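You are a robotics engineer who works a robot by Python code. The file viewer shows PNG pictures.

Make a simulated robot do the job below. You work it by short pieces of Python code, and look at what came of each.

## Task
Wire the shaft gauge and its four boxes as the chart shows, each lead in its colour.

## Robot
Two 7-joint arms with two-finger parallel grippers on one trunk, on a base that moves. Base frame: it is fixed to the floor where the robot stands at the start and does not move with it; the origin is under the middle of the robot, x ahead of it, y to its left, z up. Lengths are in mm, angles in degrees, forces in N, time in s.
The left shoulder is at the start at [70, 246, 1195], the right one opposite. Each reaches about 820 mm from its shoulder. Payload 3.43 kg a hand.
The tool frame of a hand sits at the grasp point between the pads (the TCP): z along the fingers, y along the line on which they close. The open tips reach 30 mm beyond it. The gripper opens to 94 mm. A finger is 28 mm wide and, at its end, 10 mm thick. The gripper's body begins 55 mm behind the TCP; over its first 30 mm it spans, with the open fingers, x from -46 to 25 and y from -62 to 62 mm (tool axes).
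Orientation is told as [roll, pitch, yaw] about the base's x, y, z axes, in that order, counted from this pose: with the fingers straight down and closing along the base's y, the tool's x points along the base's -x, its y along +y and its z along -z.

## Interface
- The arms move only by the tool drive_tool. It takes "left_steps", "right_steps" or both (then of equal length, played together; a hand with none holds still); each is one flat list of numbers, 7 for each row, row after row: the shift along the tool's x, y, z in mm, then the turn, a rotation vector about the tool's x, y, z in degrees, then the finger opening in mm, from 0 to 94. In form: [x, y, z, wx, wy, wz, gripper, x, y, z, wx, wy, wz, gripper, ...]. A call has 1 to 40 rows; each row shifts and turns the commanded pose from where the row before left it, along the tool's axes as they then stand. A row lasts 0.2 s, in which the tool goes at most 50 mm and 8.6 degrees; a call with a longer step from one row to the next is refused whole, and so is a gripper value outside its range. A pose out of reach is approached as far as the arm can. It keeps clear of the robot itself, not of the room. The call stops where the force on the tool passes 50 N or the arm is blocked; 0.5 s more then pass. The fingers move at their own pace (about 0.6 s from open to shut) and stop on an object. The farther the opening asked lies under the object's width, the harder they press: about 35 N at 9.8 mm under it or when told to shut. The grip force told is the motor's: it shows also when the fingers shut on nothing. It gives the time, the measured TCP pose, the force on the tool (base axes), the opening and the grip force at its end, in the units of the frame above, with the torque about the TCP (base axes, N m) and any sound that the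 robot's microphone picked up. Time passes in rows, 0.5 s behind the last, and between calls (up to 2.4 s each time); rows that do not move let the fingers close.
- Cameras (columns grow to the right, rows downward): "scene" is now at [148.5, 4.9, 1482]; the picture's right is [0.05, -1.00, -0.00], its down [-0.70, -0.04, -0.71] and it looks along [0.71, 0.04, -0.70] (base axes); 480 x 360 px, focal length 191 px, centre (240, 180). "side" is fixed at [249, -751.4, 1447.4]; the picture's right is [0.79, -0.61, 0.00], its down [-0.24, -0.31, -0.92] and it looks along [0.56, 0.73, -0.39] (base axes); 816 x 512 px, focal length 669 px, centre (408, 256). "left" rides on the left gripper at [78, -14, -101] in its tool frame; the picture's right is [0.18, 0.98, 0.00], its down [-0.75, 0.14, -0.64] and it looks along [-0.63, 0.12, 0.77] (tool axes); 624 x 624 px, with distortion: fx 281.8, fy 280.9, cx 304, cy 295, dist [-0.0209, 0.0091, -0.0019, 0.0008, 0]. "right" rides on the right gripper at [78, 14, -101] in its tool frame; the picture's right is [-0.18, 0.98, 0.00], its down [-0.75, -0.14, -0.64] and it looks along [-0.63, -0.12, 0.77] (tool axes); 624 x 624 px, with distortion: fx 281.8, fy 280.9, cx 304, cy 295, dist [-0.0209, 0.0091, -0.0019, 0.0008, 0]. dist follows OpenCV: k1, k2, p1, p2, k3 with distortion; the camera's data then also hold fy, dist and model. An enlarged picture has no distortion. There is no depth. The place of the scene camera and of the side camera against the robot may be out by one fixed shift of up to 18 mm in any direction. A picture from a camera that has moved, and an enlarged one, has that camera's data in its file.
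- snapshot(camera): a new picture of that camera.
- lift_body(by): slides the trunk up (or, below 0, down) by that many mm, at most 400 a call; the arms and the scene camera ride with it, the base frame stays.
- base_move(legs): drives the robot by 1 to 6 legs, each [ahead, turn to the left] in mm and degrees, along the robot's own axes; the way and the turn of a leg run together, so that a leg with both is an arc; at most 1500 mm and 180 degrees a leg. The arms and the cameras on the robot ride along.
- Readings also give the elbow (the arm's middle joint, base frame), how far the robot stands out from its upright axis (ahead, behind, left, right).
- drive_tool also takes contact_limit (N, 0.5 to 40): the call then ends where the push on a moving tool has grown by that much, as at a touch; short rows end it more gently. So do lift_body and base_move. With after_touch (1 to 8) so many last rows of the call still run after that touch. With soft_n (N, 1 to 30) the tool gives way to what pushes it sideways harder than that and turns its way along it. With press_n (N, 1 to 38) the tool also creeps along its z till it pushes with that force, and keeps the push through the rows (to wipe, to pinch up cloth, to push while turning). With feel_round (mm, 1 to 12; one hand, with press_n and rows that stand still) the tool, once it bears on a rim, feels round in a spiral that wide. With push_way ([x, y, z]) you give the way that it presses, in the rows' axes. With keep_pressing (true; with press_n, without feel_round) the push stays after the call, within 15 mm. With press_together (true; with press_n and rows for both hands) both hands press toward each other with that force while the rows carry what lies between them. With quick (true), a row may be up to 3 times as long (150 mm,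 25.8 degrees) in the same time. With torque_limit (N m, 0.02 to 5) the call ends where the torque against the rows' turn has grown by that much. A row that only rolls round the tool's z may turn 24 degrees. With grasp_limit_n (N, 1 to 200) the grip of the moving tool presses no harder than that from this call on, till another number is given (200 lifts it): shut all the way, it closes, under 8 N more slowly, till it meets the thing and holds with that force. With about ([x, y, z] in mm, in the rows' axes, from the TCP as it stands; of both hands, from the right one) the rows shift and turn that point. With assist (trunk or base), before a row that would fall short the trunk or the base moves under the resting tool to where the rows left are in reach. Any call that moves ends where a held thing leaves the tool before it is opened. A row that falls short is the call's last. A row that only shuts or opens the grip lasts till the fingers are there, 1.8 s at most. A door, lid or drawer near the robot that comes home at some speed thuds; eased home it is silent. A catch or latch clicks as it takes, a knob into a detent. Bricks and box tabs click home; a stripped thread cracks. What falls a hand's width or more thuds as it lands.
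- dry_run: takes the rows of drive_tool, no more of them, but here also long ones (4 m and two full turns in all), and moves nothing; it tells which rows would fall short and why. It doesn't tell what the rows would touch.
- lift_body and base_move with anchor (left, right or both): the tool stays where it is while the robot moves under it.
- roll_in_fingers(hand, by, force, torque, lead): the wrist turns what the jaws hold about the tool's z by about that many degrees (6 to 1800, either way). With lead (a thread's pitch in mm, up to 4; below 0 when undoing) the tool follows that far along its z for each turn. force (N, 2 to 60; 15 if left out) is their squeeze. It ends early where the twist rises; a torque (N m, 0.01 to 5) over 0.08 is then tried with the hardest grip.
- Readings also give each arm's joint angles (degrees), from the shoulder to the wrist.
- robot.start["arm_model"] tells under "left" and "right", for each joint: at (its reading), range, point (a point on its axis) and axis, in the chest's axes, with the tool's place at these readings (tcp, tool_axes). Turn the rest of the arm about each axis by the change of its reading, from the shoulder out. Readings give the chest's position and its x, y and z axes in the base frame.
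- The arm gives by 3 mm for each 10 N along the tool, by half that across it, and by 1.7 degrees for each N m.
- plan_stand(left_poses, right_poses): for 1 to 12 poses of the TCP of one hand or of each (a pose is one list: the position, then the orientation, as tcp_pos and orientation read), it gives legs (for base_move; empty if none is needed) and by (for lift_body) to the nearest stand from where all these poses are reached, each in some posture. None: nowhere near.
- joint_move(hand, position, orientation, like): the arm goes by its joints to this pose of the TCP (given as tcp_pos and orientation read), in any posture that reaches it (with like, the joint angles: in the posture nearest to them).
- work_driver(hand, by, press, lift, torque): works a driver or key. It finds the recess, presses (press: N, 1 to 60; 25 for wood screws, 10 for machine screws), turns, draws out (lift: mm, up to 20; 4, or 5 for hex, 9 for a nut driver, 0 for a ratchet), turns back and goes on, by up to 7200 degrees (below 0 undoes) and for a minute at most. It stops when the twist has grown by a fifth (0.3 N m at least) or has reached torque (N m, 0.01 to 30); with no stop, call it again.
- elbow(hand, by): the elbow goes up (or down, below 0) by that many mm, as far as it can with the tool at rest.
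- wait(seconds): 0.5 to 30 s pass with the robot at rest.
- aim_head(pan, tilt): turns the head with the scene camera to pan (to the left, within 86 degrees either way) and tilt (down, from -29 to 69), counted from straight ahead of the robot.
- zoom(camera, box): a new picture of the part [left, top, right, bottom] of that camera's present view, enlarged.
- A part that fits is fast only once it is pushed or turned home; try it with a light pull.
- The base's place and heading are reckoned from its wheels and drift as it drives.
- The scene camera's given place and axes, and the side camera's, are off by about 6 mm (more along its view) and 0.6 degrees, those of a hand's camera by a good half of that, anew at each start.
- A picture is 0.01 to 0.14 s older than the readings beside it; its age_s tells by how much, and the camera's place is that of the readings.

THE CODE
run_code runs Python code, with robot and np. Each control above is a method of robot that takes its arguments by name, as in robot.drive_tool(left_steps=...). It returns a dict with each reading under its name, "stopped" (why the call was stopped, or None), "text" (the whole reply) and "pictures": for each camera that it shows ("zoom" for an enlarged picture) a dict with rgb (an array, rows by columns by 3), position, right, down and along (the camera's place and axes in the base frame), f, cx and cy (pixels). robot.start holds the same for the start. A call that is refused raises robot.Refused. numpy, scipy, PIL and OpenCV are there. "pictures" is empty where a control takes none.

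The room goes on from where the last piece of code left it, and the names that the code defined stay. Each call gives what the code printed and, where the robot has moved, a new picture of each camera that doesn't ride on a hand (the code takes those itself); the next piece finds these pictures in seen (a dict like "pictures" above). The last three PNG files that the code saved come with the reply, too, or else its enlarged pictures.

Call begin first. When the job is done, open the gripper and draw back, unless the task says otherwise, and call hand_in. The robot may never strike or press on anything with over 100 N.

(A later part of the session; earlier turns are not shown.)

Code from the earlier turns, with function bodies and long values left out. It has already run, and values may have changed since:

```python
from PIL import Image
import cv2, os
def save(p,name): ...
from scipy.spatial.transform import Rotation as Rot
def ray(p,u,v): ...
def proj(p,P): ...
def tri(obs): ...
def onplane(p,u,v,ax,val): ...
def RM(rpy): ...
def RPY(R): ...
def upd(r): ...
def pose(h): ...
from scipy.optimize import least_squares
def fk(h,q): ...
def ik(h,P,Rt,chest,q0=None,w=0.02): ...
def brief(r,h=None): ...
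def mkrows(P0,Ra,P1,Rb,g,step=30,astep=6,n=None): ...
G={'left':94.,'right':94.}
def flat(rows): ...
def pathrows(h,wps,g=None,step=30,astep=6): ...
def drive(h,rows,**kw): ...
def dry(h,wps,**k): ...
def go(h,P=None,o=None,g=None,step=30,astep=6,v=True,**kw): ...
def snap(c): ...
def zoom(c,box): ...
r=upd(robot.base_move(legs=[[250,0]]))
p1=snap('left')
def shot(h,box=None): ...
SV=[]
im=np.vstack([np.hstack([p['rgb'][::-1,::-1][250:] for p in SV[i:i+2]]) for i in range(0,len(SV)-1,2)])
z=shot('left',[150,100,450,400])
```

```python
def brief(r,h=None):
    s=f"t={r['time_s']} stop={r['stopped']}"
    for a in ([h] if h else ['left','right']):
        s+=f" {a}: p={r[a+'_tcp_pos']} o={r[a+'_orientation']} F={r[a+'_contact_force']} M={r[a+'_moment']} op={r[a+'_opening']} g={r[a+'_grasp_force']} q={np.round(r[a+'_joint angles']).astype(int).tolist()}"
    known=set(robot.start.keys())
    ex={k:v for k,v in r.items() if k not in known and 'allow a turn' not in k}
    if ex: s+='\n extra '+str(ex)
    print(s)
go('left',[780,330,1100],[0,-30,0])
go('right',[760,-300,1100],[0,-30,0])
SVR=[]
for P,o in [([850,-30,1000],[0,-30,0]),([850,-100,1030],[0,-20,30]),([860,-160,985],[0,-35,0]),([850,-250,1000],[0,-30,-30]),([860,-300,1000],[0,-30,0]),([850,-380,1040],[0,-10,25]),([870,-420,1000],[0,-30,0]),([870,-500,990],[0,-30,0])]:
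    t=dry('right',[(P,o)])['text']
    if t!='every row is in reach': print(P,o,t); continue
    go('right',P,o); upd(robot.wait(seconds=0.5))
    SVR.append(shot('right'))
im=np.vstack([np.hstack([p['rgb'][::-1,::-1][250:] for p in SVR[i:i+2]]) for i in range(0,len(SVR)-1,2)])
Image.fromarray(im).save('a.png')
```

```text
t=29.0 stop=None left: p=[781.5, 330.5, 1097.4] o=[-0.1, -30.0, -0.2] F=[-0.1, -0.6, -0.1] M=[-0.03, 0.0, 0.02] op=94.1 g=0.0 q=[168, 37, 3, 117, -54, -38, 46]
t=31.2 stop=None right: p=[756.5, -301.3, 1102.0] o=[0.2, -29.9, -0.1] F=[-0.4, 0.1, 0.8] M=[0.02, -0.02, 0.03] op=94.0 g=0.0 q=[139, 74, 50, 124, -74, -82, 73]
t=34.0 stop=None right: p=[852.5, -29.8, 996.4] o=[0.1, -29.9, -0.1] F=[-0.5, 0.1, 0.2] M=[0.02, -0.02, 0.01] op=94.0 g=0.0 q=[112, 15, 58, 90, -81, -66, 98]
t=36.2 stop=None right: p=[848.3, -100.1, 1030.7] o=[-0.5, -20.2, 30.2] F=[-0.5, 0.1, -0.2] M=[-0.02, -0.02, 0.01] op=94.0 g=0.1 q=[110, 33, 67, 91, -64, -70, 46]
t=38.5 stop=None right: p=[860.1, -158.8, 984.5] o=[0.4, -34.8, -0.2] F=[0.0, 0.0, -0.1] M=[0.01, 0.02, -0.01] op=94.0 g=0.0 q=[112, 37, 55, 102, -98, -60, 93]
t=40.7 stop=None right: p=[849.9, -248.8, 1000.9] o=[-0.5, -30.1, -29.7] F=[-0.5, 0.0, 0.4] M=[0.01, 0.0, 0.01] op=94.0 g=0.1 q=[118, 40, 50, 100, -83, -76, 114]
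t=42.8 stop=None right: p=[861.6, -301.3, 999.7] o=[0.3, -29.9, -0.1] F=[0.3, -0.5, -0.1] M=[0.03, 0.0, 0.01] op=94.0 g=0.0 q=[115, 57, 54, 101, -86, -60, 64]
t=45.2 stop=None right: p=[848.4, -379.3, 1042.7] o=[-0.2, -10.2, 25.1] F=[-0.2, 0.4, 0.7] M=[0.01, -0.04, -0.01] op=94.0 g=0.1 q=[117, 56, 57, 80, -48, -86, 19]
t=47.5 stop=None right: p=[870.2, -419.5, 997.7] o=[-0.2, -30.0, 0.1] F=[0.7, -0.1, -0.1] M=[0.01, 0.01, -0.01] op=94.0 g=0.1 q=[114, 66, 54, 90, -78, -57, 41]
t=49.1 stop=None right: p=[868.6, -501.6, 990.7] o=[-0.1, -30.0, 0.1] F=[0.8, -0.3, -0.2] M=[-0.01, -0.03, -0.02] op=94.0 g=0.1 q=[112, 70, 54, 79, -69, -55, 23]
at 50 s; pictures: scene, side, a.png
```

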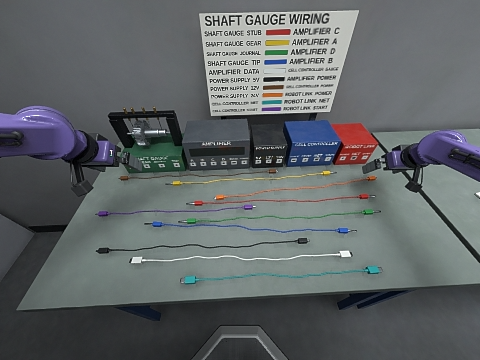

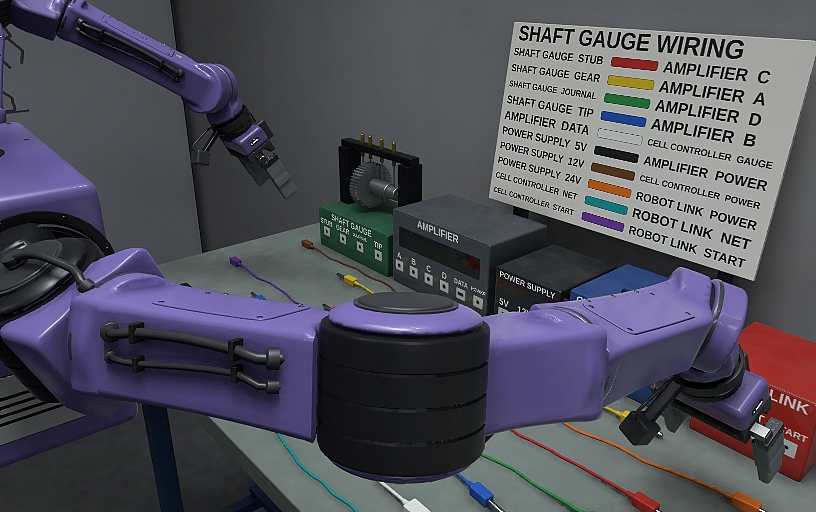

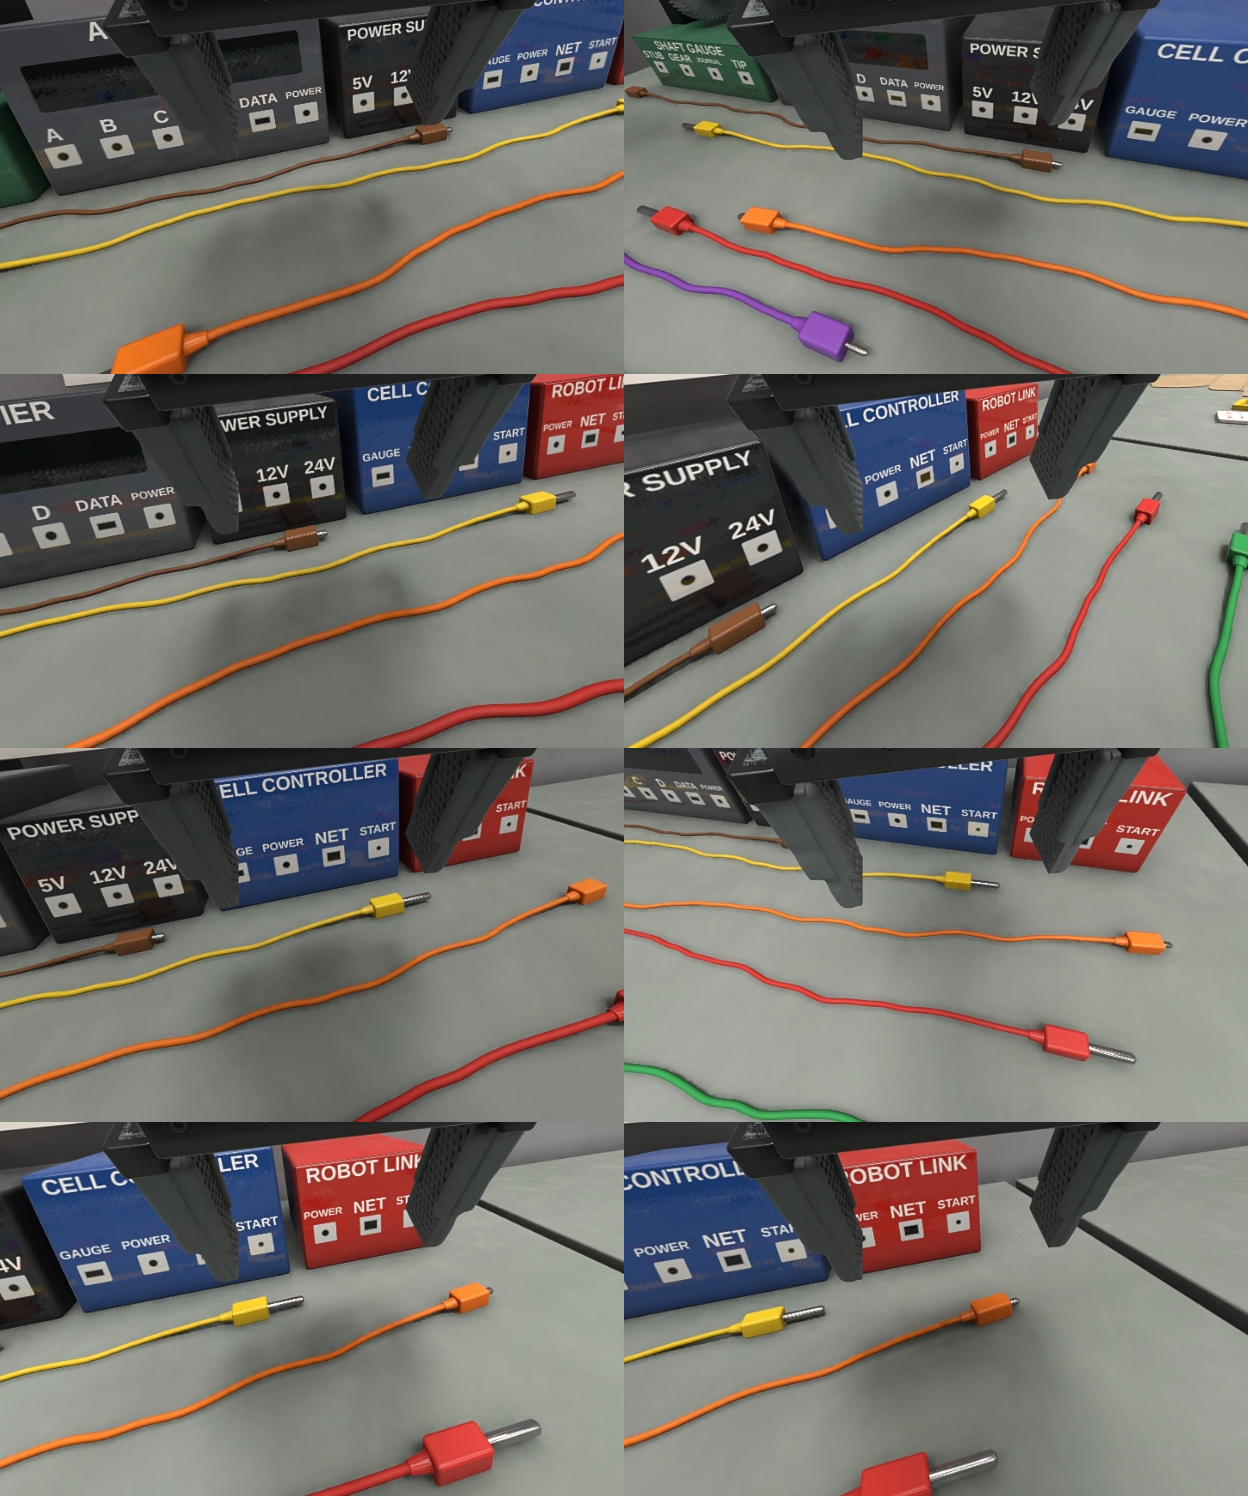

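```python
def tp(lst,i,x,y):
    x-=624*(i%2); y-=374*(i//2); return (lst[i],623-x,623-(y+250))
picks={'STUB':[tp(SV,0,301,120),tp(SV,1,866,131),tp(SV,4,73,829)],'GEAR':[tp(SV,0,369,130),tp(SV,1,929,118),tp(SV,4,130,837)],
'JOURNAL':[tp(SV,1,982,106),tp(SV,3,900,489),tp(SV,5,740,868)],'TIP':[tp(SV,0,510,150),tp(SV,3,970,499),tp(SV,4,249,853)],
'A':[tp(SV,0,592,161),tp(SV,4,318,862),tp(SV,7,777,1210)],'B':[tp(SV,3,1099,518),tp(SV,4,363,868),tp(SV,6,270,1232)],
'C':[tp(SV,3,1151,527),tp(SV,4,409,874),tp(SV,6,314,1238)],'D':[tp(SV,3,1204,535),tp(SV,6,358,1244),tp(SV,7,899,1226)],
'DATA':[tp(SV,4,504,886),tp(SV,6,403,1250),tp(SV,7,942,1232)],'APOW':[tp(SV,4,552,893),tp(SV,7,985,1238)],
'5V':[tp(SVR,0,363,102),tp(SVR,4,63,905)],'12V':[tp(SVR,1,1025,115),tp(SVR,4,116,895)],'24V':[tp(SVR,2,322,486),tp(SVR,3,762,547),tp(SVR,6,14,1288)],
'GAUGE':[tp(SVR,0,492,79),tp(SVR,2,383,475),tp(SVR,6,94,1273)],'CPOW':[tp(SVR,0,529,72),tp(SVR,4,286,864),tp(SVR,7,672,1270)],
'CNET':[tp(SVR,0,564,66),tp(SVR,4,333,856),tp(SVR,7,734,1260)],'CSTART':[tp(SVR,2,508,453),tp(SVR,4,378,848),tp(SVR,6,261,1243)],
'RPOW':[tp(SVR,2,556,444),tp(SVR,6,325,1232)],'RNET':[tp(SVR,2,590,438),tp(SVR,6,370,1224),tp(SVR,7,910,1230)],'RSTART':[tp(SVR,4,508,824),tp(SVR,5,1129,846),tp(SVR,7,958,1222)]}
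SK={}
for k,v in picks.items():
    X,e=tri(v);SK[k]=X;print(k,X,e)
def rect(p,C,U,V,w,h,s):
    # picture resampled on the plane C+u*U+v*V ; u to the right, v down ; s mm/px
    nu,nv=int(round(w/s)),int(round(h/s))
    uu,vv=np.meshgrid((np.arange(nu)-(nu-1)/2)*s,(np.arange(nv)-(nv-1)/2)*s)
    W=np.array(C)[None]+uu.reshape(-1,1)*np.array(U)+vv.reshape(-1,1)*np.array(V)
    W=W-p['position'];c=np.stack([W@p['right'],W@p['down'],W@p['along']],1)
    bad=c[:,2]<1;c[bad,2]=1
    x=c[:,0]/c[:,2];y=c[:,1]/c[:,2];r2=x*x+y*y;bad|=r2>4
    if p.get('dist') is not None:
        k1,k2,p1,p2,k3=p['dist'];k=1+k1*r2+k2*r2*r2
        x,y=x*k+2*p1*x*y+p2*(r2+2*x*x),y*k+p1*(r2+2*y*y)+2*p2*x*y
    mx=p['cx']+p['f']*x;my=p['cy']+p.get('fy',p['f'])*y;mx[bad]=-10
    return cv2.remap(p['rgb'],mx.reshape(nv,nu).astype(np.float32),my.reshape(nv,nu).astype(np.float32),cv2.INTER_CUBIC)
def plate(p,X,s=0.25,dbg=None):
    im=rect(p,X,[0,-1,0],[0,0,-1],40,40,s);g=im.min(2).astype(float);n=len(g)
    hi=np.percentile(g[n//4:-n//4,n//4:-n//4],75);lo=np.percentile(g,25)
    if hi-lo<35: return None
    m=(g>(hi+lo)/2).astype(np.uint8)
    m=cv2.morphologyEx(m,cv2.MORPH_OPEN,np.ones((5,5),np.uint8))
    cs,_=cv2.findContours(m,cv2.RETR_EXTERNAL,cv2.CHAIN_APPROX_NONE)
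    cs=[c for c in cs if cv2.pointPolygonTest(c,(n/2,n/2),False)>0]
    if not cs: return None
    c=cs[0];M=cv2.moments(c);(cx,cy),(w,h),a=cv2.minAreaRect(c)
    if M['m00']<0.88*w*h: return None
    u=(M['m10']/M['m00']-(n-1)/2)*s;v=(M['m01']/M['m00']-(n-1)/2)*s
    if abs(a)>45:w,h=h,w
    return np.array(X)+[0,-u,-v],w*s,h*s
OB=[]
for k,X in SK.items():
    out=[]
    for i,p in enumerate(SV+SVR):
        d=X-p['position']
        if np.linalg.norm(d)>380: continue
        a=plate(p,X)
        if a: out.append((i,a))
    print(k,[(i,round(a[1],1),round(a[2],1)) for i,a in out])
    OB+=[(k,i,proj((SV+SVR)[i],a[0]),a[1],a[2]) for i,a in out]
```

```text
STUB [954.16 428.58 924.81] [1.6, 1.3, 0.9]
GEAR [956.96 367.55 924.37] [1.6, 1.3, 0.7]
JOURNAL [959.3  309.03 924.78] [1.0, 1.4, 1.1]
TIP [960.57 246.47 924.99] [0.4, 0.3, 0.6]
A [963.02 180.71 926.06] [0.5, 0.2, 0.6]
B [964.65 139.37 925.49] [0.3, 0.6, 0.3]
C [967.67  97.1  924.62] [0.8, 0.7, 0.2]
D [969.67  55.46 924.71] [0.9, 0.1, 0.8]
DATA [970.92  13.43 925.67] [0.4, 0.4, 0.3]
APOW [971.97 -27.71 925.57] [0.3, 0.3]
5V [978.93 -87.39 923.11] [0.8, 0.8]
12V [ 977.92 -131.89  925.59] [0.0, 0.0]
24V [ 983.44 -174.59  920.89] [0.9, 1.2, 0.4]
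GAUGE [ 986.1  -235.44  921.75] [0.5, 0.6, 0.3]
CPOW [ 988.52 -282.06  922.26] [0.5, 0.8, 0.4]
CNET [ 990.93 -329.58  921.5 ] [0.6, 1.0, 0.6]
CSTART [ 992.45 -377.52  921.76] [1.2, 1.3, 1.0]
RPOW [ 994.52 -439.78  922.14] [0.6, 0.6]
RNET [ 995.78 -485.33  922.33] [0.6, 0.9, 0.4]
RSTART [1002.18 -533.15  920.43] [0.6, 1.0, 0.7]
STUB [(0, 23.1, 21.1), (1, 22.2, 21.2), (2, 23.8, 21.0), (3, 23.5, 21.2), (4, 24.0, 21.0)]
GEAR [(0, 22.5, 21.2), (1, 22.2, 21.5), (2, 23.8, 20.8), (4, 23.7, 21.2), (5, 23.8, 21.2)]
JOURNAL [(1, 22.2, 21.5), (2, 22.8, 20.8), (3, 23.0, 21.2), (5, 23.2, 21.5), (6, 24.1, 21.0)]
TIP [(0, 22.0, 20.8), (1, 22.0, 21.5), (2, 22.2, 20.8), (3, 22.5, 21.2), (4, 23.0, 21.0), (5, 23.0, 21.0), (6, 23.5, 21.2), (7, 23.8, 20.8)]
A [(0, 21.5, 20.5), (2, 21.8, 20.2), (4, 22.5, 20.8), (5, 23.1, 20.9), (7, 23.2, 20.8), (8, 22.8, 20.0)]
B [(3, 22.0, 20.8), (4, 22.2, 20.8), (5, 22.7, 21.1), (6, 23.3, 20.7), (8, 22.2, 20.0)]
C [(3, 21.8, 20.8), (4, 21.8, 21.3), (5, 22.2, 21.2), (6, 22.8, 20.8), (8, 22.5, 20.2)]
D [(3, 21.8, 20.5), (5, 22.2, 21.5), (6, 22.5, 21.0), (7, 22.8, 21.0), (9, 22.5, 20.2), (10, 22.8, 20.0)]
DATA [(4, 21.9, 20.8), (5, 22.3, 20.9), (6, 22.4, 21.0), (7, 22.8, 21.0), (8, 22.0, 20.2), (9, 22.3, 20.3), (10, 22.2, 20.2)]
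APOW [(4, 21.5, 20.5), (5, 18.8, 22.5), (7, 22.2, 20.8), (8, 21.8, 20.2), (9, 22.0, 20.5), (10, 22.2, 20.0)]
5V [(6, 22.2, 21.0), (8, 21.8, 20.5), (9, 21.8, 20.5), (12, 23.0, 20.2)]
12V [(6, 22.0, 21.0), (9, 22.0, 20.1), (10, 22.0, 20.0), (11, 22.2, 20.5), (12, 22.5, 20.2)]
24V [(7, 22.0, 21.2), (10, 22.0, 20.5), (11, 22.2, 20.8), (12, 22.5, 20.2), (14, 23.2, 20.8)]
GAUGE [(7, 22.2, 21.0), (8, 21.5, 20.2), (9, 21.8, 20.5), (10, 22.2, 20.5), (13, 23.2, 20.8), (14, 23.3, 20.3)]
CPOW [(9, 21.5, 20.5), (11, 22.2, 21.0), (12, 22.2, 20.5), (13, 22.8, 21.0), (14, 22.8, 20.5), (15, 23.2, 20.5)]
CNET [(11, 22.5, 21.0), (12, 22.5, 20.5), (13, 22.8, 20.8), (15, 23.0, 20.5)]
CSTART [(10, 21.8, 20.2), (11, 22.4, 20.9), (12, 22.2, 20.5), (13, 23.1, 20.7), (14, 22.5, 20.8), (15, 22.8, 20.5)]
RPOW [(11, 21.6, 20.5), (14, 21.8, 20.5)]
RNET [(14, 21.5, 20.2), (15, 22.1, 20.1)]
RSTART [(13, 21.8, 21.0), (15, 22.2, 20.8)]
at 50 s; pictures: none, as the robot has not moved
```

```python
CAL={'left':np.zeros(6),'right':np.zeros(6)}
def corr(p,c=None):
    c=CAL[p['hand']] if c is None else c
    q=dict(p); raw=p.get('raw',p)
    A=np.stack([raw['right'],raw['down'],raw['along']],1)
    u,_,vt=np.linalg.svd(A);A=u@vt
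    q['position']=raw['position']+A@c[:3]
    B=A@Rot.from_rotvec(np.radians(c[3:])).as_matrix()
    q['right'],q['down'],q['along']=B.T; q['raw']={k:raw[k] for k in ['position','right','down','along']}
    return q
names=list(SK);VS=SV+SVR
OB2=[o for o in OB if o[3]>20]
def res(x,prior=True):
    cal={'left':x[:6],'right':x[6:12]};X=x[12:12+60].reshape(-1,3);dv=x[72:].reshape(-1,6)
    cams=[corr(p,cal[p['hand']]+dv[i]) for i,p in enumerate(VS)]
    out=[proj(cams[i],X[names.index(k)])-uv for k,i,uv,_,_ in OB2]
    out=np.concatenate(out)/0.2
    return np.r_[out,x[:3]/3,x[3:6]/.4,x[6:9]/3,x[9:12]/.4,(dv[:,:3]/0.15).ravel(),(dv[:,3:]/0.05).ravel()]
x0=np.r_[np.zeros(12),np.array([SK[k] for k in names]).ravel(),np.zeros(6*len(VS))]
s=least_squares(res,x0,loss='soft_l1')
cov=np.linalg.inv(s.jac.T@s.jac);sd=np.sqrt(np.diag(cov))
print(s.x[:6],sd[:6]);print(s.x[6:12],sd[6:12]);print('rms px',np.sqrt(np.mean((s.fun[:2*len(OB2)]*.2)**2)))
print(s.x[72:].reshape(-1,6))
for i,k in enumerate(names): print(k,s.x[12+3*i:15+3*i],sd[12+3*i:15+3*i])
for p in [SV[0],SV[1],SV[4],SVR[0],SVR[1]]:
    print(p['R'].T@(p['position']-p['P']), p['R'].T@p['along']*100)
```

```text
[ 3.24 -2.94  5.75 -0.25 -0.02 -0.04] [0.46 0.98 0.55 0.14 0.07 0.06]
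[ 6.02 -1.91  0.19 -0.12  0.12 -0.01] [0.44 1.03 0.52 0.11 0.07 0.05]
rms px 0.12331565729869398
[[ 0.12  0.12  0.01 -0.14  0.07  0.02]
 [-0.09 -0.08 -0.01  0.05 -0.07 -0.02]
 [ 0.02 -0.18  0.    0.1   0.    0.04]
 [-0.03  0.08  0.44 -0.08 -0.02  0.02]
 [ 0.04 -0.07 -0.24  0.06  0.06  0.  ]
 [-0.14  0.12 -0.03 -0.11 -0.1   0.04]
 [ 0.01  0.    0.32 -0.01 -0.01 -0.06]
 [ 0.07 -0.01 -0.23  0.02  0.05 -0.12]
 [-0.09 -0.   -0.03  0.01 -0.04  0.  ]
 [ 0.05  0.11 -0.08 -0.2   0.03  0.  ]
 [ 0.03 -0.05  0.43  0.01 -0.01 -0.01]
 [ 0.12  0.11 -0.07 -0.05  0.17  0.04]
 [-0.1  -0.16  0.07  0.14 -0.23 -0.22]
 [-0.01  0.    0.02 -0.   -0.    0.01]
 [ 0.01 -0.05 -0.05  0.05  0.02  0.05]
 [-0.01  0.01 -0.01 -0.01  0.   -0.02]]
STUB [957.06 430.79 921.85] [0.56 0.45 1.05]
GEAR [959.83 370.69 921.71] [0.5  0.44 1.  ]
JOURNAL [962.5  310.72 921.64] [0.52 0.45 0.99]
TIP [965.29 250.59 921.5 ] [0.51 0.42 0.97]
A [968.46 184.72 921.36] [0.53 0.39 0.96]
B [969.95 142.81 921.44] [0.56 0.41 0.95]
C [972.04 101.16 921.28] [0.59 0.41 0.94]
D [973.74  59.39 921.34] [0.62 0.41 0.92]
DATA [975.64  17.67 921.25] [0.61 0.4  0.91]
APOW [977.54 -24.   921.21] [0.63 0.4  0.92]
5V [980.09 -81.6  921.13] [0.62 0.43 0.94]
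12V [ 981.85 -125.    921.19] [0.62 0.41 0.94]
24V [ 984.56 -168.3   920.69] [0.56 0.44 0.94]
GAUGE [ 986.89 -228.48  920.84] [0.52 0.46 0.94]
CPOW [ 989.12 -276.03  920.84] [0.5  0.47 0.95]
CNET [ 991.28 -323.51  920.81] [0.54 0.5  0.97]
CSTART [ 993.22 -370.88  920.87] [0.56 0.48 0.98]
RPOW [ 996.77 -432.93  920.62] [0.89 0.53 1.05]
RNET [ 998.31 -479.41  920.83] [1.13 0.5  1.12]
RSTART [ 999.49 -525.75  921.28] [1.23 0.6  1.  ]
[  77.94  -14.59 -101.46] [-63.03  11.8   76.73]
[  77.47  -12.38 -102.89] [-63.1   11.8   76.69]
[  76.6   -14.57 -102.13] [-63.21  11.71  76.6 ]
[  77.05   14.57 -101.15] [-63.17 -11.86  76.62]
[  77.78   14.25 -101.09] [-63.16 -11.7   76.64]
at 50 s; pictures: none, as the robot has not moved
```

```python
CAL['left']=s.x[:6].copy();CAL['right']=s.x[6:12].copy()
SK={k:s.x[12+3*i:15+3*i].copy() for i,k in enumerate(names)}
A_=np.array([SK[k] for k in names]);cf=np.polyfit(A_[:,1],A_[:,0],1);print(cf,np.degrees(np.arctan(-cf[0])),A_[:,0]-np.polyval(cf,A_[:,1]))
YAW=np.degrees(np.arctan(-cf[0]))
def axes(yaw): a=np.radians(yaw);return np.array([np.cos(a),np.sin(a),0]),np.array([-np.sin(a),np.cos(a),0])
NX,NY=axes(YAW);UP=np.array([0,0,1.])
def grid(im,s,step=10,col=(0,255,255),lab=None):
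    im=im.copy();h,w=im.shape[:2];ov=im.copy()
    for k in range(-int(w*s/2/step),int(w*s/2/step)+1):
        x=int(round((w-1)/2+k*step/s));cv2.line(ov,(x,0),(x,h),(255,0,255) if k==0 else col,1)
    for k in range(-int(h*s/2/step),int(h*s/2/step)+1):
        y=int(round((h-1)/2+k*step/s));cv2.line(ov,(0,y),(w,y),(255,0,255) if k==0 else col,1)
    im=cv2.addWeighted(ov,.3,im,.7,0)
    if lab: cv2.putText(im,lab,(4,14),0,.5,(255,255,0),1)
    return im
ims=[grid(rect(corr(p),SK[k],-NY,-UP,240,110,.25),.25) for p,k in [(SV[6],'C'),(SVR[4],'CPOW')]]
Image.fromarray(np.vstack(ims)).save('a.png')
r=robot.snapshot(camera='right');print(r.keys(),r['text'])
for i in range(3):
    r=upd(robot.wait(seconds=0.5));p=shot('right');print(r['right_tcp_pos'],r['right_orientation'],p['R'].T@(p['position']-p['P']))
```

```text
[ -0.05 976.55] 2.584173219026794 [-0.04  0.01 -0.02  0.05  0.25 -0.15  0.06 -0.12 -0.11 -0.09 -0.14 -0.34  0.42  0.03  0.12  0.13 -0.06  0.68  0.13 -0.79]
dict_keys(['stopped', 'text', 'taken', 'pictures']) taken
[868.7, -501.7, 990.5] [-0.2, -30.0, 0.1] [  77.65   13.85 -100.31]
[868.7, -501.6, 990.5] [-0.2, -30.0, 0.1] [  77.65   13.75 -100.31]
[868.7, -501.6, 990.5] [-0.2, -30.0, 0.1] [  77.65   13.75 -100.31]
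at 51 s; pictures: scene, side, a.png
```

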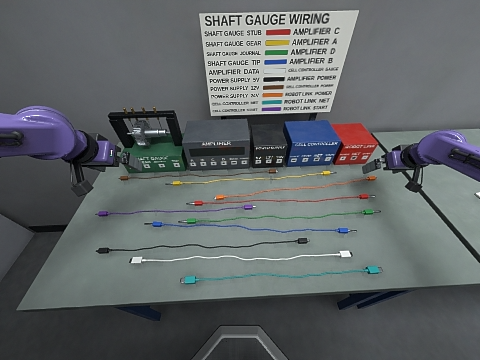

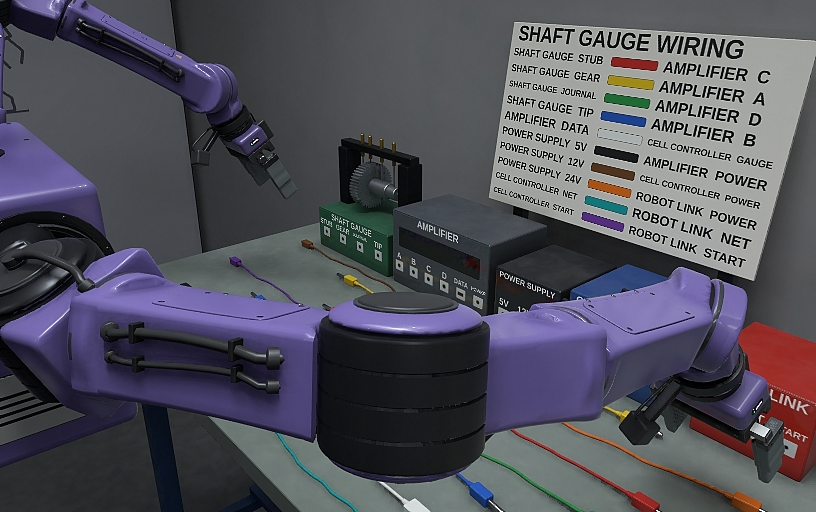

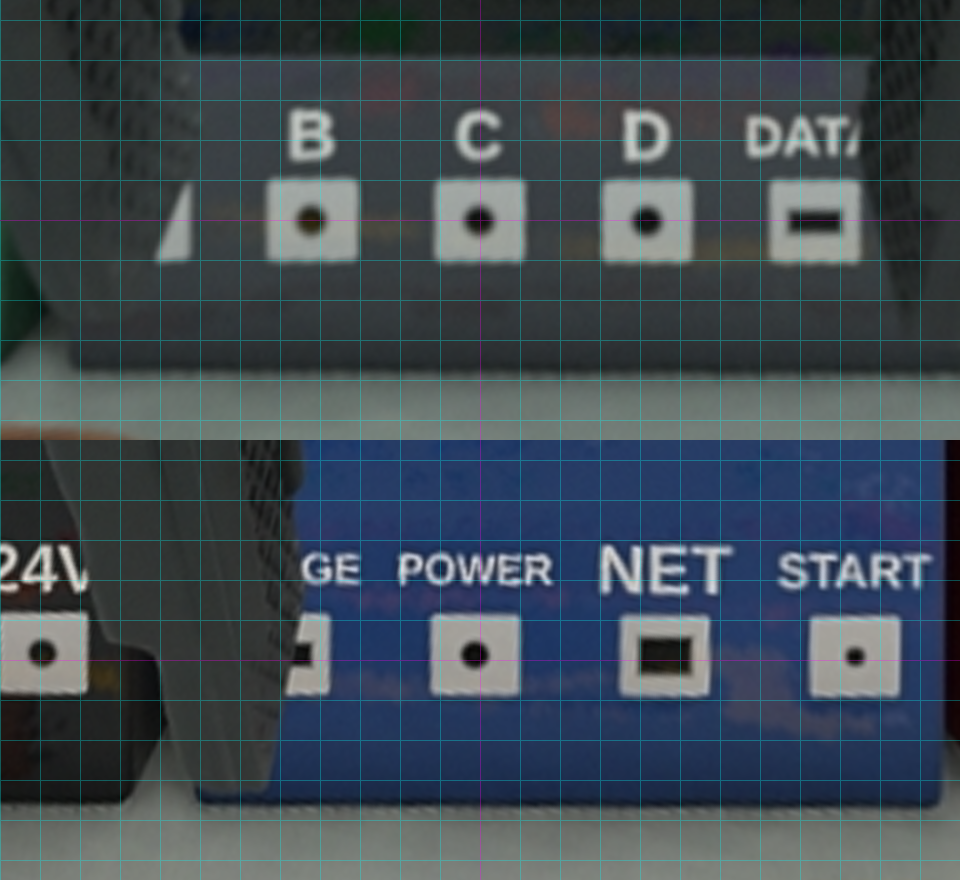

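```python
ZT=883.5
_shot=shot
def shot(h,box=None):
    r=robot.snapshot(camera=h) if box is None else robot.zoom(camera=h,box=[float(x) for x in box])
    p=dict(list(r['pictures'].values())[0]) if box is not None else dict(r['pictures'][h])
    p['hand']=h
    if h in('left','right'): p['P'],p['R']=pose(h)
    return corr(p)
CAL['scene']=np.zeros(6);CAL['side']=np.zeros(6)
def zat(h,X,mm,p=None):
    p=p or shot(h);uv=proj(p,X);d=(np.array(X)-p['position'])@p['along'];w=max(mm/d*p['f']/2,52 if h in('left','right') else 30)
    H,W=p['rgb'].shape[:2];hw=w*W/H if h in('scene','side') else w
    u=np.clip(uv[0],hw,W-hw);v=np.clip(uv[1],w,H-w)
    return shot(h,[u-hw,v-w,u+hw,v+w])
def topmap(ps,x0=430,x1=1030,y0=-680,y1=600,z=None,s=1.0):
    z=ZT+5 if z is None else z
    out=None
    for p in ps:
        im=rect(p,[(x0+x1)/2,(y0+y1)/2,z],[0,-1,0],[-1,0,0],y1-y0,x1-x0,s)
        if out is None: out=im
        else:
            m=cv2.erode((im.sum(2)>0).astype(np.uint8),np.ones((5,5)))>0;out[m]=im[m]
    for y in range(int(np.ceil(y0/100))*100,int(y1),100):
        u=int((y1-y)/s);cv2.line(out,(u,0),(u,8),(255,255,0),1);cv2.putText(out,str(y),(u-14,22),0,.4,(255,255,0),1)
        for x in range(int(np.ceil(x0/100))*100,int(x1),100): cv2.drawMarker(out,(u,int((x1-x)/s)),(255,255,0),0,5)
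    for x in range(int(np.ceil(x0/100))*100,int(x1),100): cv2.putText(out,str(x),(2,int((x1-x)/s)+4),0,.4,(255,255,0),1)
    return out
def scenemap(**k):
    ps=[shot('scene')]+[shot('scene',b) for b in ([40,150,200,270],[160,150,320,270],[280,150,440,270],[20,220,180,340],[160,220,320,340],[300,220,460,340])]
    return topmap(ps,**k),ps
pa=zat('right',[890,-545,890],70)
go('right',[800,-500,1040],[0,-10,0]);upd(robot.wait(seconds=.5))
pb=zat('right',[790,-455,890],90)
go('right',[760,-420,1120],[0,-30,0]);
m,ps=scenemap();Image.fromarray(m).save('a.png')
Image.fromarray(np.hstack([pa['rgb'][::-1,::-1],pb['rgb'][::-1,::-1]])).save('b.png')
```

```text
t=52.5 stop=None right: p=[801.8, -499.7, 1040.5] o=[0.0, -10.4, 0.1] F=[-0.1, 0.3, 1.0] M=[0.0, 0.01, -0.02] op=94.0 g=0.0 q=[123, 71, 54, 81, -53, -91, 34]
t=54.4 stop=None right: p=[759.8, -418.8, 1117.1] o=[0.0, -30.0, -0.1] F=[0.3, 0.5, 0.2] M=[-0.01, 0.01, -0.01] op=94.0 g=0.0 q=[137, 89, 58, 114, -69, -90, 53]
at 54 s; pictures: scene, side, a.png, b.png
```

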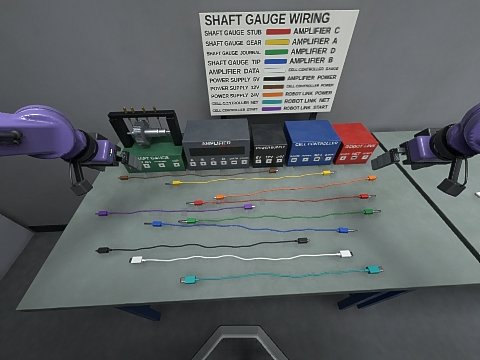

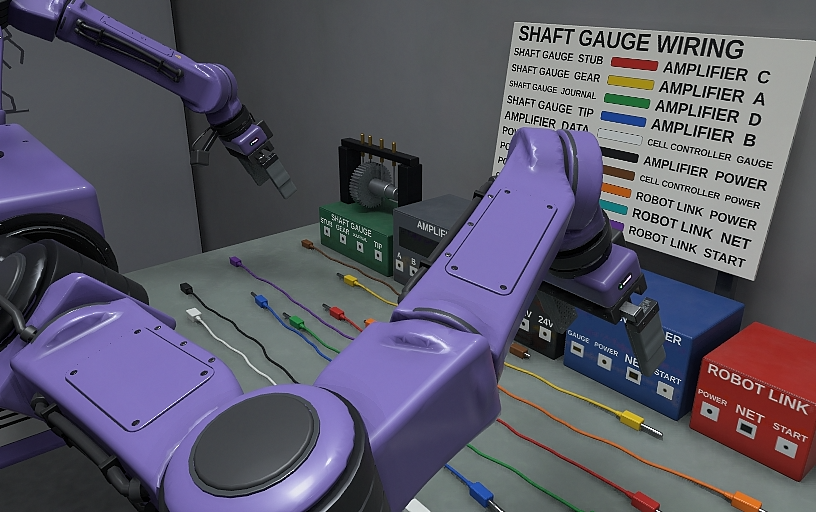

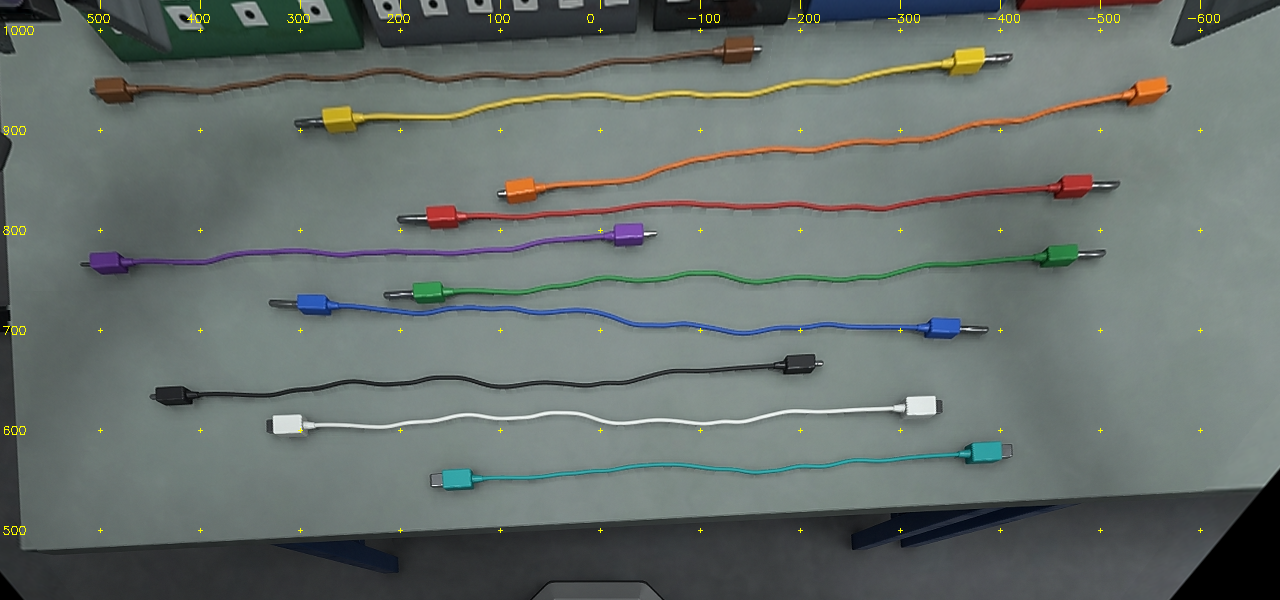

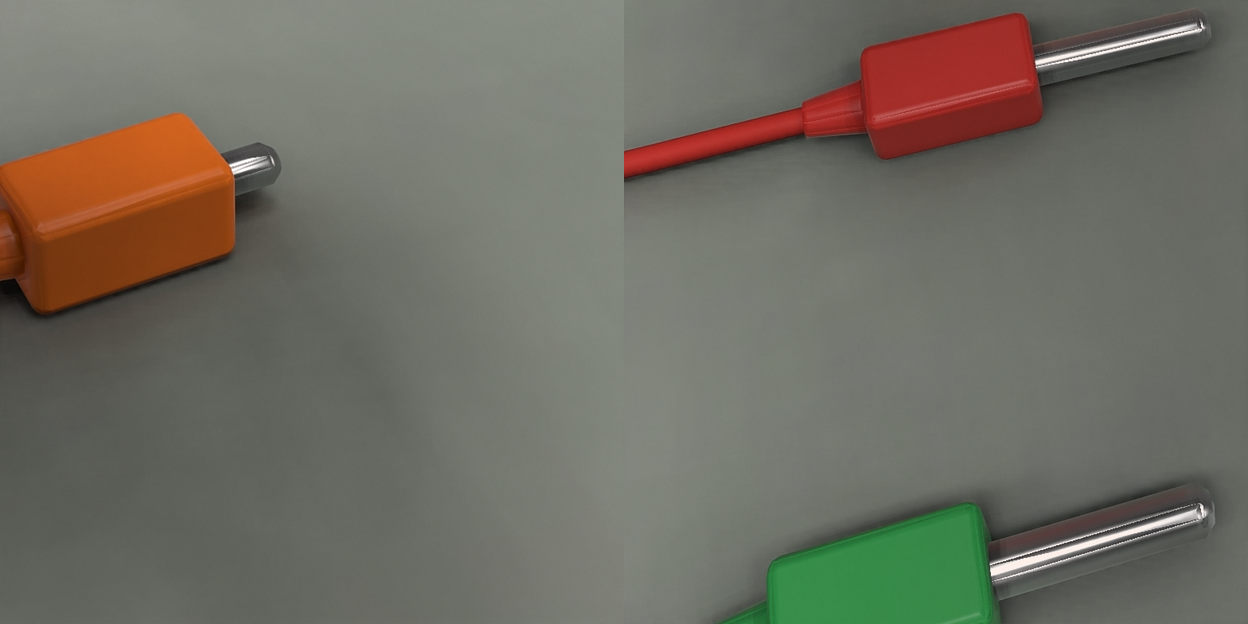

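```python
from scipy.spatial import ConvexHull
from scipy.ndimage import map_coordinates
def cmask(rgb,col):
    hsv=cv2.cvtColor(cv2.GaussianBlur(rgb,(3,3),0),cv2.COLOR_RGB2HSV).astype(float);H,S_,V=hsv[...,0]*2,hsv[...,1]/255,hsv[...,2]
    hh={'red':(0,12),'orange':(24,10),'brown':(20,14),'yellow':(50,12),'green':(132,22),'teal':(180,16),'blue':(223,16),'purple':(275,18)}
    if col=='white': return (V>185)&(S_<.2)
    if col=='black': return (V<62)
    c,w=hh[col];d=np.abs((H-c+180)%360-180)
    return (d<w)&(S_>.36)&(V>25)
_sp=np.array([[a,b,c] for a in(-1,0,1) for b in(-1,0,1) for c in(-1,0,1) if (a,b,c)!=(0,0,0)],float);_sp/=np.linalg.norm(_sp,axis=1)[:,None]
_sg=np.array([[a,b,c] for a in(-1,1) for b in(-1,1) for c in(-1,1)],float)
BS=np.array([s_ for s_ in _sg for n in _sp if np.all(n*s_>=0)]);BN=np.array([n for s_ in _sg for n in _sp if np.all(n*s_>=0)])
RB=1.6
def PR(yaw,pitch=0,roll=0): return Rot.from_euler('xyz',[roll,pitch,yaw],degrees=True).as_matrix()
def boxpts(d,S_=BS,N=BN): return S_*(np.array(d)/2-RB)+N*RB
def cyl(x0,x1,r0,r1):
    a=np.linspace(0,2*np.pi,12,endpoint=False);return np.vstack([np.stack([0*a+x,r*np.cos(a),r*np.sin(a)],1) for x,r in((x0,r0),(x1,r1))])
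def hull2(uv): return uv[ConvexHull(uv).vertices]
def fitplug(ps,col,x,free,pin=10,iters=6,rng=(5,4,3,2,1.5,1.5),excl=None,frame=None):
    # x: cx,cy,cz,yaw,pitch,roll,L,W,H
    x=np.array(x,float);ms=[cv2.GaussianBlur(cmask(p['rgb'],col).astype(np.float32),(0,0),.8) for p in ps]
    for it in range(iters):
        data=[];Rp=PR(*x[3:6])
        for p,m in zip(ps,ms):
            uv=proj(p,boxpts(x[6:9])@Rp.T+x[:3]);hv=ConvexHull(uv).vertices;sc=p['f']/((x[:3]-p['position'])@p['along'])
            ex=[hull2(proj(p,c@Rp.T+x[:3])).astype(np.float32) for c in (cyl(-x[6]/2-14,-x[6]/2,3.6,5.6),cyl(x[6]/2,x[6]/2+pin,4.2,4.2))]
            S1=[];N1=[];E=[];NN=[]
            for a,b in zip(hv,np.roll(hv,-1)):
                e=uv[b]-uv[a];l=np.linalg.norm(e)
                if l<3*sc: continue
                n=np.array([e[1],-e[0]])/l
                for t in (np.arange(int(l/sc))+.5)/int(l/sc):
                    q=uv[a]+t*e
                    if any(cv2.pointPolygonTest(c,(float(q[0]),float(q[1])),False)>=0 for c in ex): continue
                    ts=np.linspace(-1,1,61)*rng[min(it,len(rng)-1)]*sc;pts=q+ts[:,None]*n
                    if pts.min()<1 or pts.max()>len(m)-2: continue
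                    v=map_coordinates(m,pts.T[::-1],order=1);k=np.where((v[:-1]>=.5)&(v[1:]<.5))[0]
                    if not len(k): continue
                    k=k[np.argmin(np.abs(ts[k]))];tt=ts[k]+(v[k]-.5)/(v[k]-v[k+1])*(ts[1]-ts[0])
                    if excl is not None and excl(p,q+(tt+2+.6*sc)*n): continue
                    S1.append(BS[a]*(1-t)+BS[b]*t);N1.append(BN[a]*(1-t)+BN[b]*t);E.append(q+tt*n);NN.append(n)
            if len(E)>2: data.append((p,np.array(S1),np.array(N1),np.array(E),np.array(NN),sc))
        if not data: return x,99,0
        xs=x.copy()
        def f(y):
            z=xs.copy();z[free]=y;Rp=PR(*z[3:6])
            return np.concatenate([((proj(p,boxpts(z[6:9],S1,N1)@Rp.T+z[:3])-E)*NN).sum(1)/sc for p,S1,N1,E,NN,sc in data]+[0.02*(y-xs[free])])
        s_=least_squares(f,x[free],loss='soft_l1',f_scale=.3,x_scale=1.0,diff_step=None);x[free]=s_.x
    return x,float(np.sqrt(np.mean(s_.fun**2))),len(s_.fun)
def overlay(p,x,pin=10,pr=3,size=300,mm=80,extra=None):
    Rp=PR(*x[3:6]);c=proj(p,x[:3]);sc=p['f']/((x[:3]-p['position'])@p['along']);k=size/(mm*sc)
    sg=-1 if p['hand'] in('left','right') else 1
    M=np.array([[sg*k,0,size/2-sg*k*c[0]],[0,sg*k,size/2-sg*k*c[1]]]);im=cv2.warpAffine(p['rgb'],M,(size,size),flags=cv2.INTER_CUBIC)
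    for pts,cl in((boxpts(x[6:9]),(255,0,255)),(cyl(x[6]/2,x[6]/2+pin,pr,pr),(0,255,255))):
        h_=hull2(proj(p,pts@Rp.T+x[:3]))@M[:,:2].T+M[:,2];cv2.polylines(im,[np.round(h_*16).astype(np.int32)],True,cl,1,cv2.LINE_AA,4)
    for X in (extra if extra is not None else []):
        q=proj(p,X)@M[:,:2].T+M[:,2];cv2.drawMarker(im,(int(round(q[0])),int(round(q[1]))),(255,255,0),0,9)
    return im
def guess(p,col,near,z=None,rad=45):
    im=rect(p,[near[0],near[1],z or ZT+8],[0,-1,0],[-1,0,0],2*rad,2*rad,.5);m=cmask(im,col).astype(np.uint8)
    m=cv2.morphologyEx(m,cv2.MORPH_CLOSE,np.ones((5,5),np.uint8));m=cv2.morphologyEx(m,cv2.MORPH_OPEN,cv2.getStructuringElement(2,(25,25)))
    n,lb,st,ce=cv2.connectedComponentsWithStats(m)
    if n<2: return None
    k=1+np.argmax(st[1:,4]);c=(ce[k]-(len(m)-1)/2)*.5
    return np.array([near[0]-c[1],near[1]-c[0]])
CV=[corr(p) for p in SV];CR=[corr(p) for p in SVR];rowsim=[]
for col,near,yaw,ps,pin in [('red',(825,-475),-86,[pb,CR[5],CR[6],CR[7]],30),('orange',(920,-550),-80,[pa,CR[4],CR[5],CR[6]],10),('yellow',(895,260),93,[CV[0],CV[1],CV[2],CV[3]],30),('purple',(780,-30),-86,[CR[1],CV[5]],14)]:
    g=guess(ps[1],col,near);x,e,n=fitplug(ps,col,[*g,ZT+7,yaw,0,0,30,17,14],[0,1,2,3,6,7,8],pin=pin);print(col,x,e,n,'bottom',x[2]-x[8]/2)
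    rowsim.append(np.hstack([overlay(p,x,pin) for p in (ps*2)[:4]]))
Image.fromarray(np.vstack(rowsim)).save('a.png')
```

```text
red [ 822.07 -459.59  891.16  -87.53    0.      0.     27.72   13.97   13.13] 0.2838434613957537 216 bottom 884.5988609444435
orange [ 911.94 -528.93  889.05  -81.1     0.      0.     28.     14.29   13.77] 0.41451191998970033 248 bottom 882.1655050066372
yellow [894.46 243.79 887.52  94.8    0.     0.    28.38  12.18  15.88] 0.6584885696777063 234 bottom 879.5787943883681
purple [780.43 -35.09 886.44 -87.41   0.     0.    27.35  13.36  13.52] 0.22274663188730814 118 bottom 879.6828127611202
at 54 s; pictures: a.png
```

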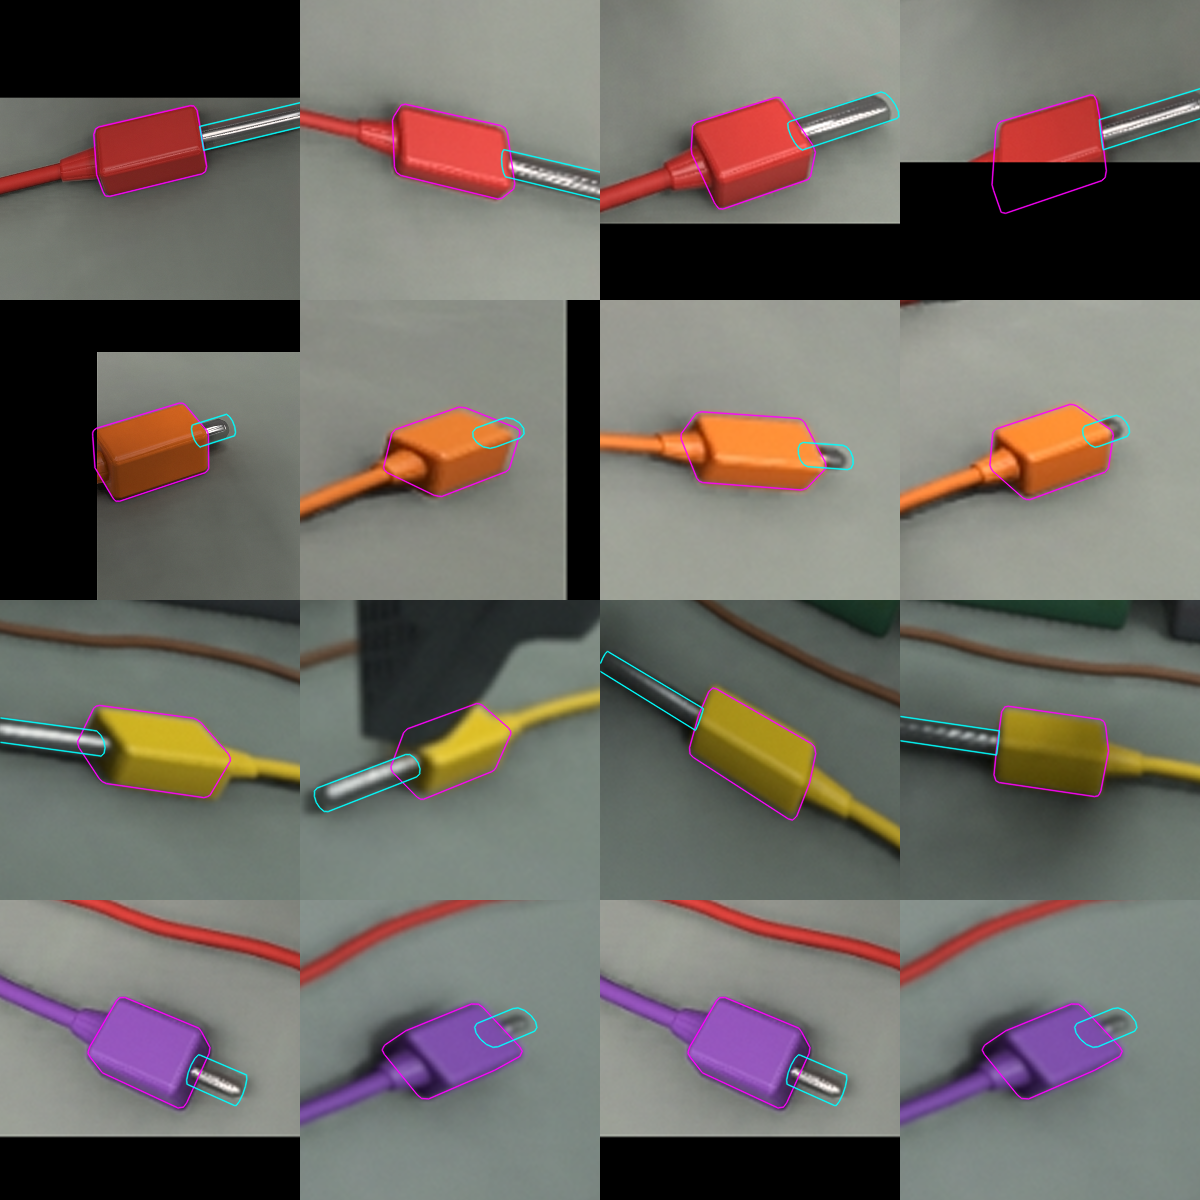

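```python
TILT=22
def push(h,d,n=1,g=None,**kw):
    P,R=pose(h);g=G[h] if g is None else g
    return drive(h,[list(R.T@np.array(d,float)/n)+[0,0,0,g]]*n,**kw)
def rest(t=.5): return upd(robot.wait(seconds=t))
for h,P in (('right',[860,-470]),('left',[850,380])):
    go(h,P+[960],[0,-TILT,YAW],g=0)
    go(h,P+[925],[0,-TILT,YAW],g=0)
    r=push(h,[0,0,-16],16,contact_limit=3);brief(r,h)
    r=rest();brief(r,h)
    for i in range(3):
        r=push(h,[0,0,.7]);brief(r,h)
    go(h,P+[960],[0,-TILT,YAW],g=0)
```

```text
t=56.5 stop=None right: p=[858.0, -469.6, 960.0] o=[0.0, -21.8, 2.5] F=[-0.4, -0.4, 0.4] M=[0.02, -0.03, 0.01] op=0.0 g=27.3 q=[110, 65, 53, 79, -65, -60, 25]
t=57.4 stop=None right: p=[860.9, -470.2, 927.3] o=[-0.1, -22.1, 2.9] F=[0.2, 0.4, 0.1] M=[-0.01, -0.01, 0.02] op=0.0 g=27.1 q=[105, 63, 52, 77, -65, -55, 22]
t=61.0 stop=None right: p=[861.6, -470.0, 912.2] o=[-0.1, -22.1, 2.9] F=[-1.7, 0.4, 2.5] M=[-0.03, 0.05, -0.02] op=0.0 g=27.7 q=[104, 62, 52, 76, -65, -52, 21]
t=61.5 stop=None right: p=[861.7, -470.0, 912.2] o=[-0.1, -21.9, 3.0] F=[-1.3, -0.3, 2.4] M=[-0.02, 0.05, -0.03] op=0.0 g=27.7 q=[104, 62, 52, 75, -65, -52, 21]
 extra {'left_mean force': [-0.16, 0.4, -0.27], 'right_mean force': [-2.06, -0.21, 2.75]}
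t=61.8 stop=None right: p=[861.7, -470.0, 912.2] o=[-0.1, -21.9, 3.0] F=[-1.6, 0.5, 2.6] M=[0.0, 0.05, -0.01] op=0.0 g=27.3 q=[104, 62, 52, 75, -65, -52, 21]
t=62.1 stop=None right: p=[861.7, -470.0, 912.2] o=[-0.1, -21.9, 3.0] F=[-1.6, -0.5, 2.2] M=[-0.01, 0.09, -0.01] op=0.0 g=27.9 q=[104, 62, 52, 75, -65, -52, 21]
t=62.6 stop=None right: p=[861.8, -470.0, 912.2] o=[-0.1, -21.9, 3.0] F=[-1.1, 0.4, 1.2] M=[0.0, 0.03, -0.04] op=0.0 g=27.5 q=[104, 62, 52, 76, -66, -52, 21]
t=63.5 stop=None right: p=[859.6, -471.7, 960.4] o=[0.4, -22.0, 2.4] F=[0.4, 0.3, 0.2] M=[0.0, -0.04, -0.01] op=0.0 g=27.4 q=[109, 65, 54, 78, -64, -60, 24]
t=65.2 stop=None left: p=[849.4, 382.5, 960.8] o=[0.1, -21.7, 2.6] F=[1.2, -0.3, 0.3] M=[-0.03, 0.06, 0.03] op=0.0 g=27.5 q=[134, 39, 13, 92, -52, -36, 36]
t=66.2 stop=None left: p=[852.0, 379.1, 924.7] o=[-0.4, -22.2, 2.7] F=[0.7, 0.5, 0.2] M=[0.01, -0.03, 0.01] op=0.0 g=27.3 q=[128, 37, 12, 90, -54, -29, 36]
t=70.0 stop=stopped in row 16 (left hand): the force on the tool changed by as much as was asked; the commanded pose now lies on the row's line, as far along as the tool got left: p=[850.3, 378.5, 911.8] o=[-0.4, -22.2, 2.7] F=[0.3, 0.6, 1.2] M=[0.03, 0.0, 0.03] op=0.0 g=27.5 q=[126, 37, 13, 90, -56, -28, 36]
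 extra {'stopped in row 16 (left hand)': "the force on the tool changed by as much as was asked; the commanded pose now lies on the row's line, as far along as the tool got"}
t=70.5 stop=None left: p=[850.3, 378.5, 911.8] o=[-0.4, -22.2, 2.8] F=[-0.1, -0.3, -0.5] M=[-0.01, 0.0, 0.01] op=0.0 g=27.1 q=[126, 37, 13, 90, -56, -28, 36]
 extra {'left_mean force': [-0.59, 0.26, 0.51], 'right_mean force': [-0.21, 0.28, -0.1]}
t=71.1 stop=None left: p=[850.5, 377.8, 913.7] o=[-0.4, -22.2, 2.8] F=[-0.5, -0.1, -0.2] M=[-0.03, 0.0, 0.02] op=0.0 g=26.8 q=[126, 37, 13, 90, -56, -28, 36]
t=71.3 stop=None left: p=[850.4, 377.8, 913.9] o=[-0.4, -22.2, 2.8] F=[-0.3, 0.7, -0.3] M=[0.04, 0.0, -0.01] op=0.0 g=27.8 q=[126, 37, 13, 90, -56, -28, 36]
t=72.0 stop=None left: p=[851.1, 378.3, 916.1] o=[-0.4, -22.2, 2.8] F=[-0.8, 0.0, -0.4] M=[-0.01, -0.03, -0.04] op=0.0 g=27.6 q=[127, 37, 13, 90, -55, -28, 36]
t=73.0 stop=None left: p=[850.8, 380.3, 958.1] o=[0.0, -21.9, 2.4] F=[-0.4, 0.2, -0.1] M=[-0.01, 0.02, 0.01] op=0.0 g=27.4 q=[134, 38, 12, 92, -52, -34, 36]
at 73 s; pictures: scene, side
```

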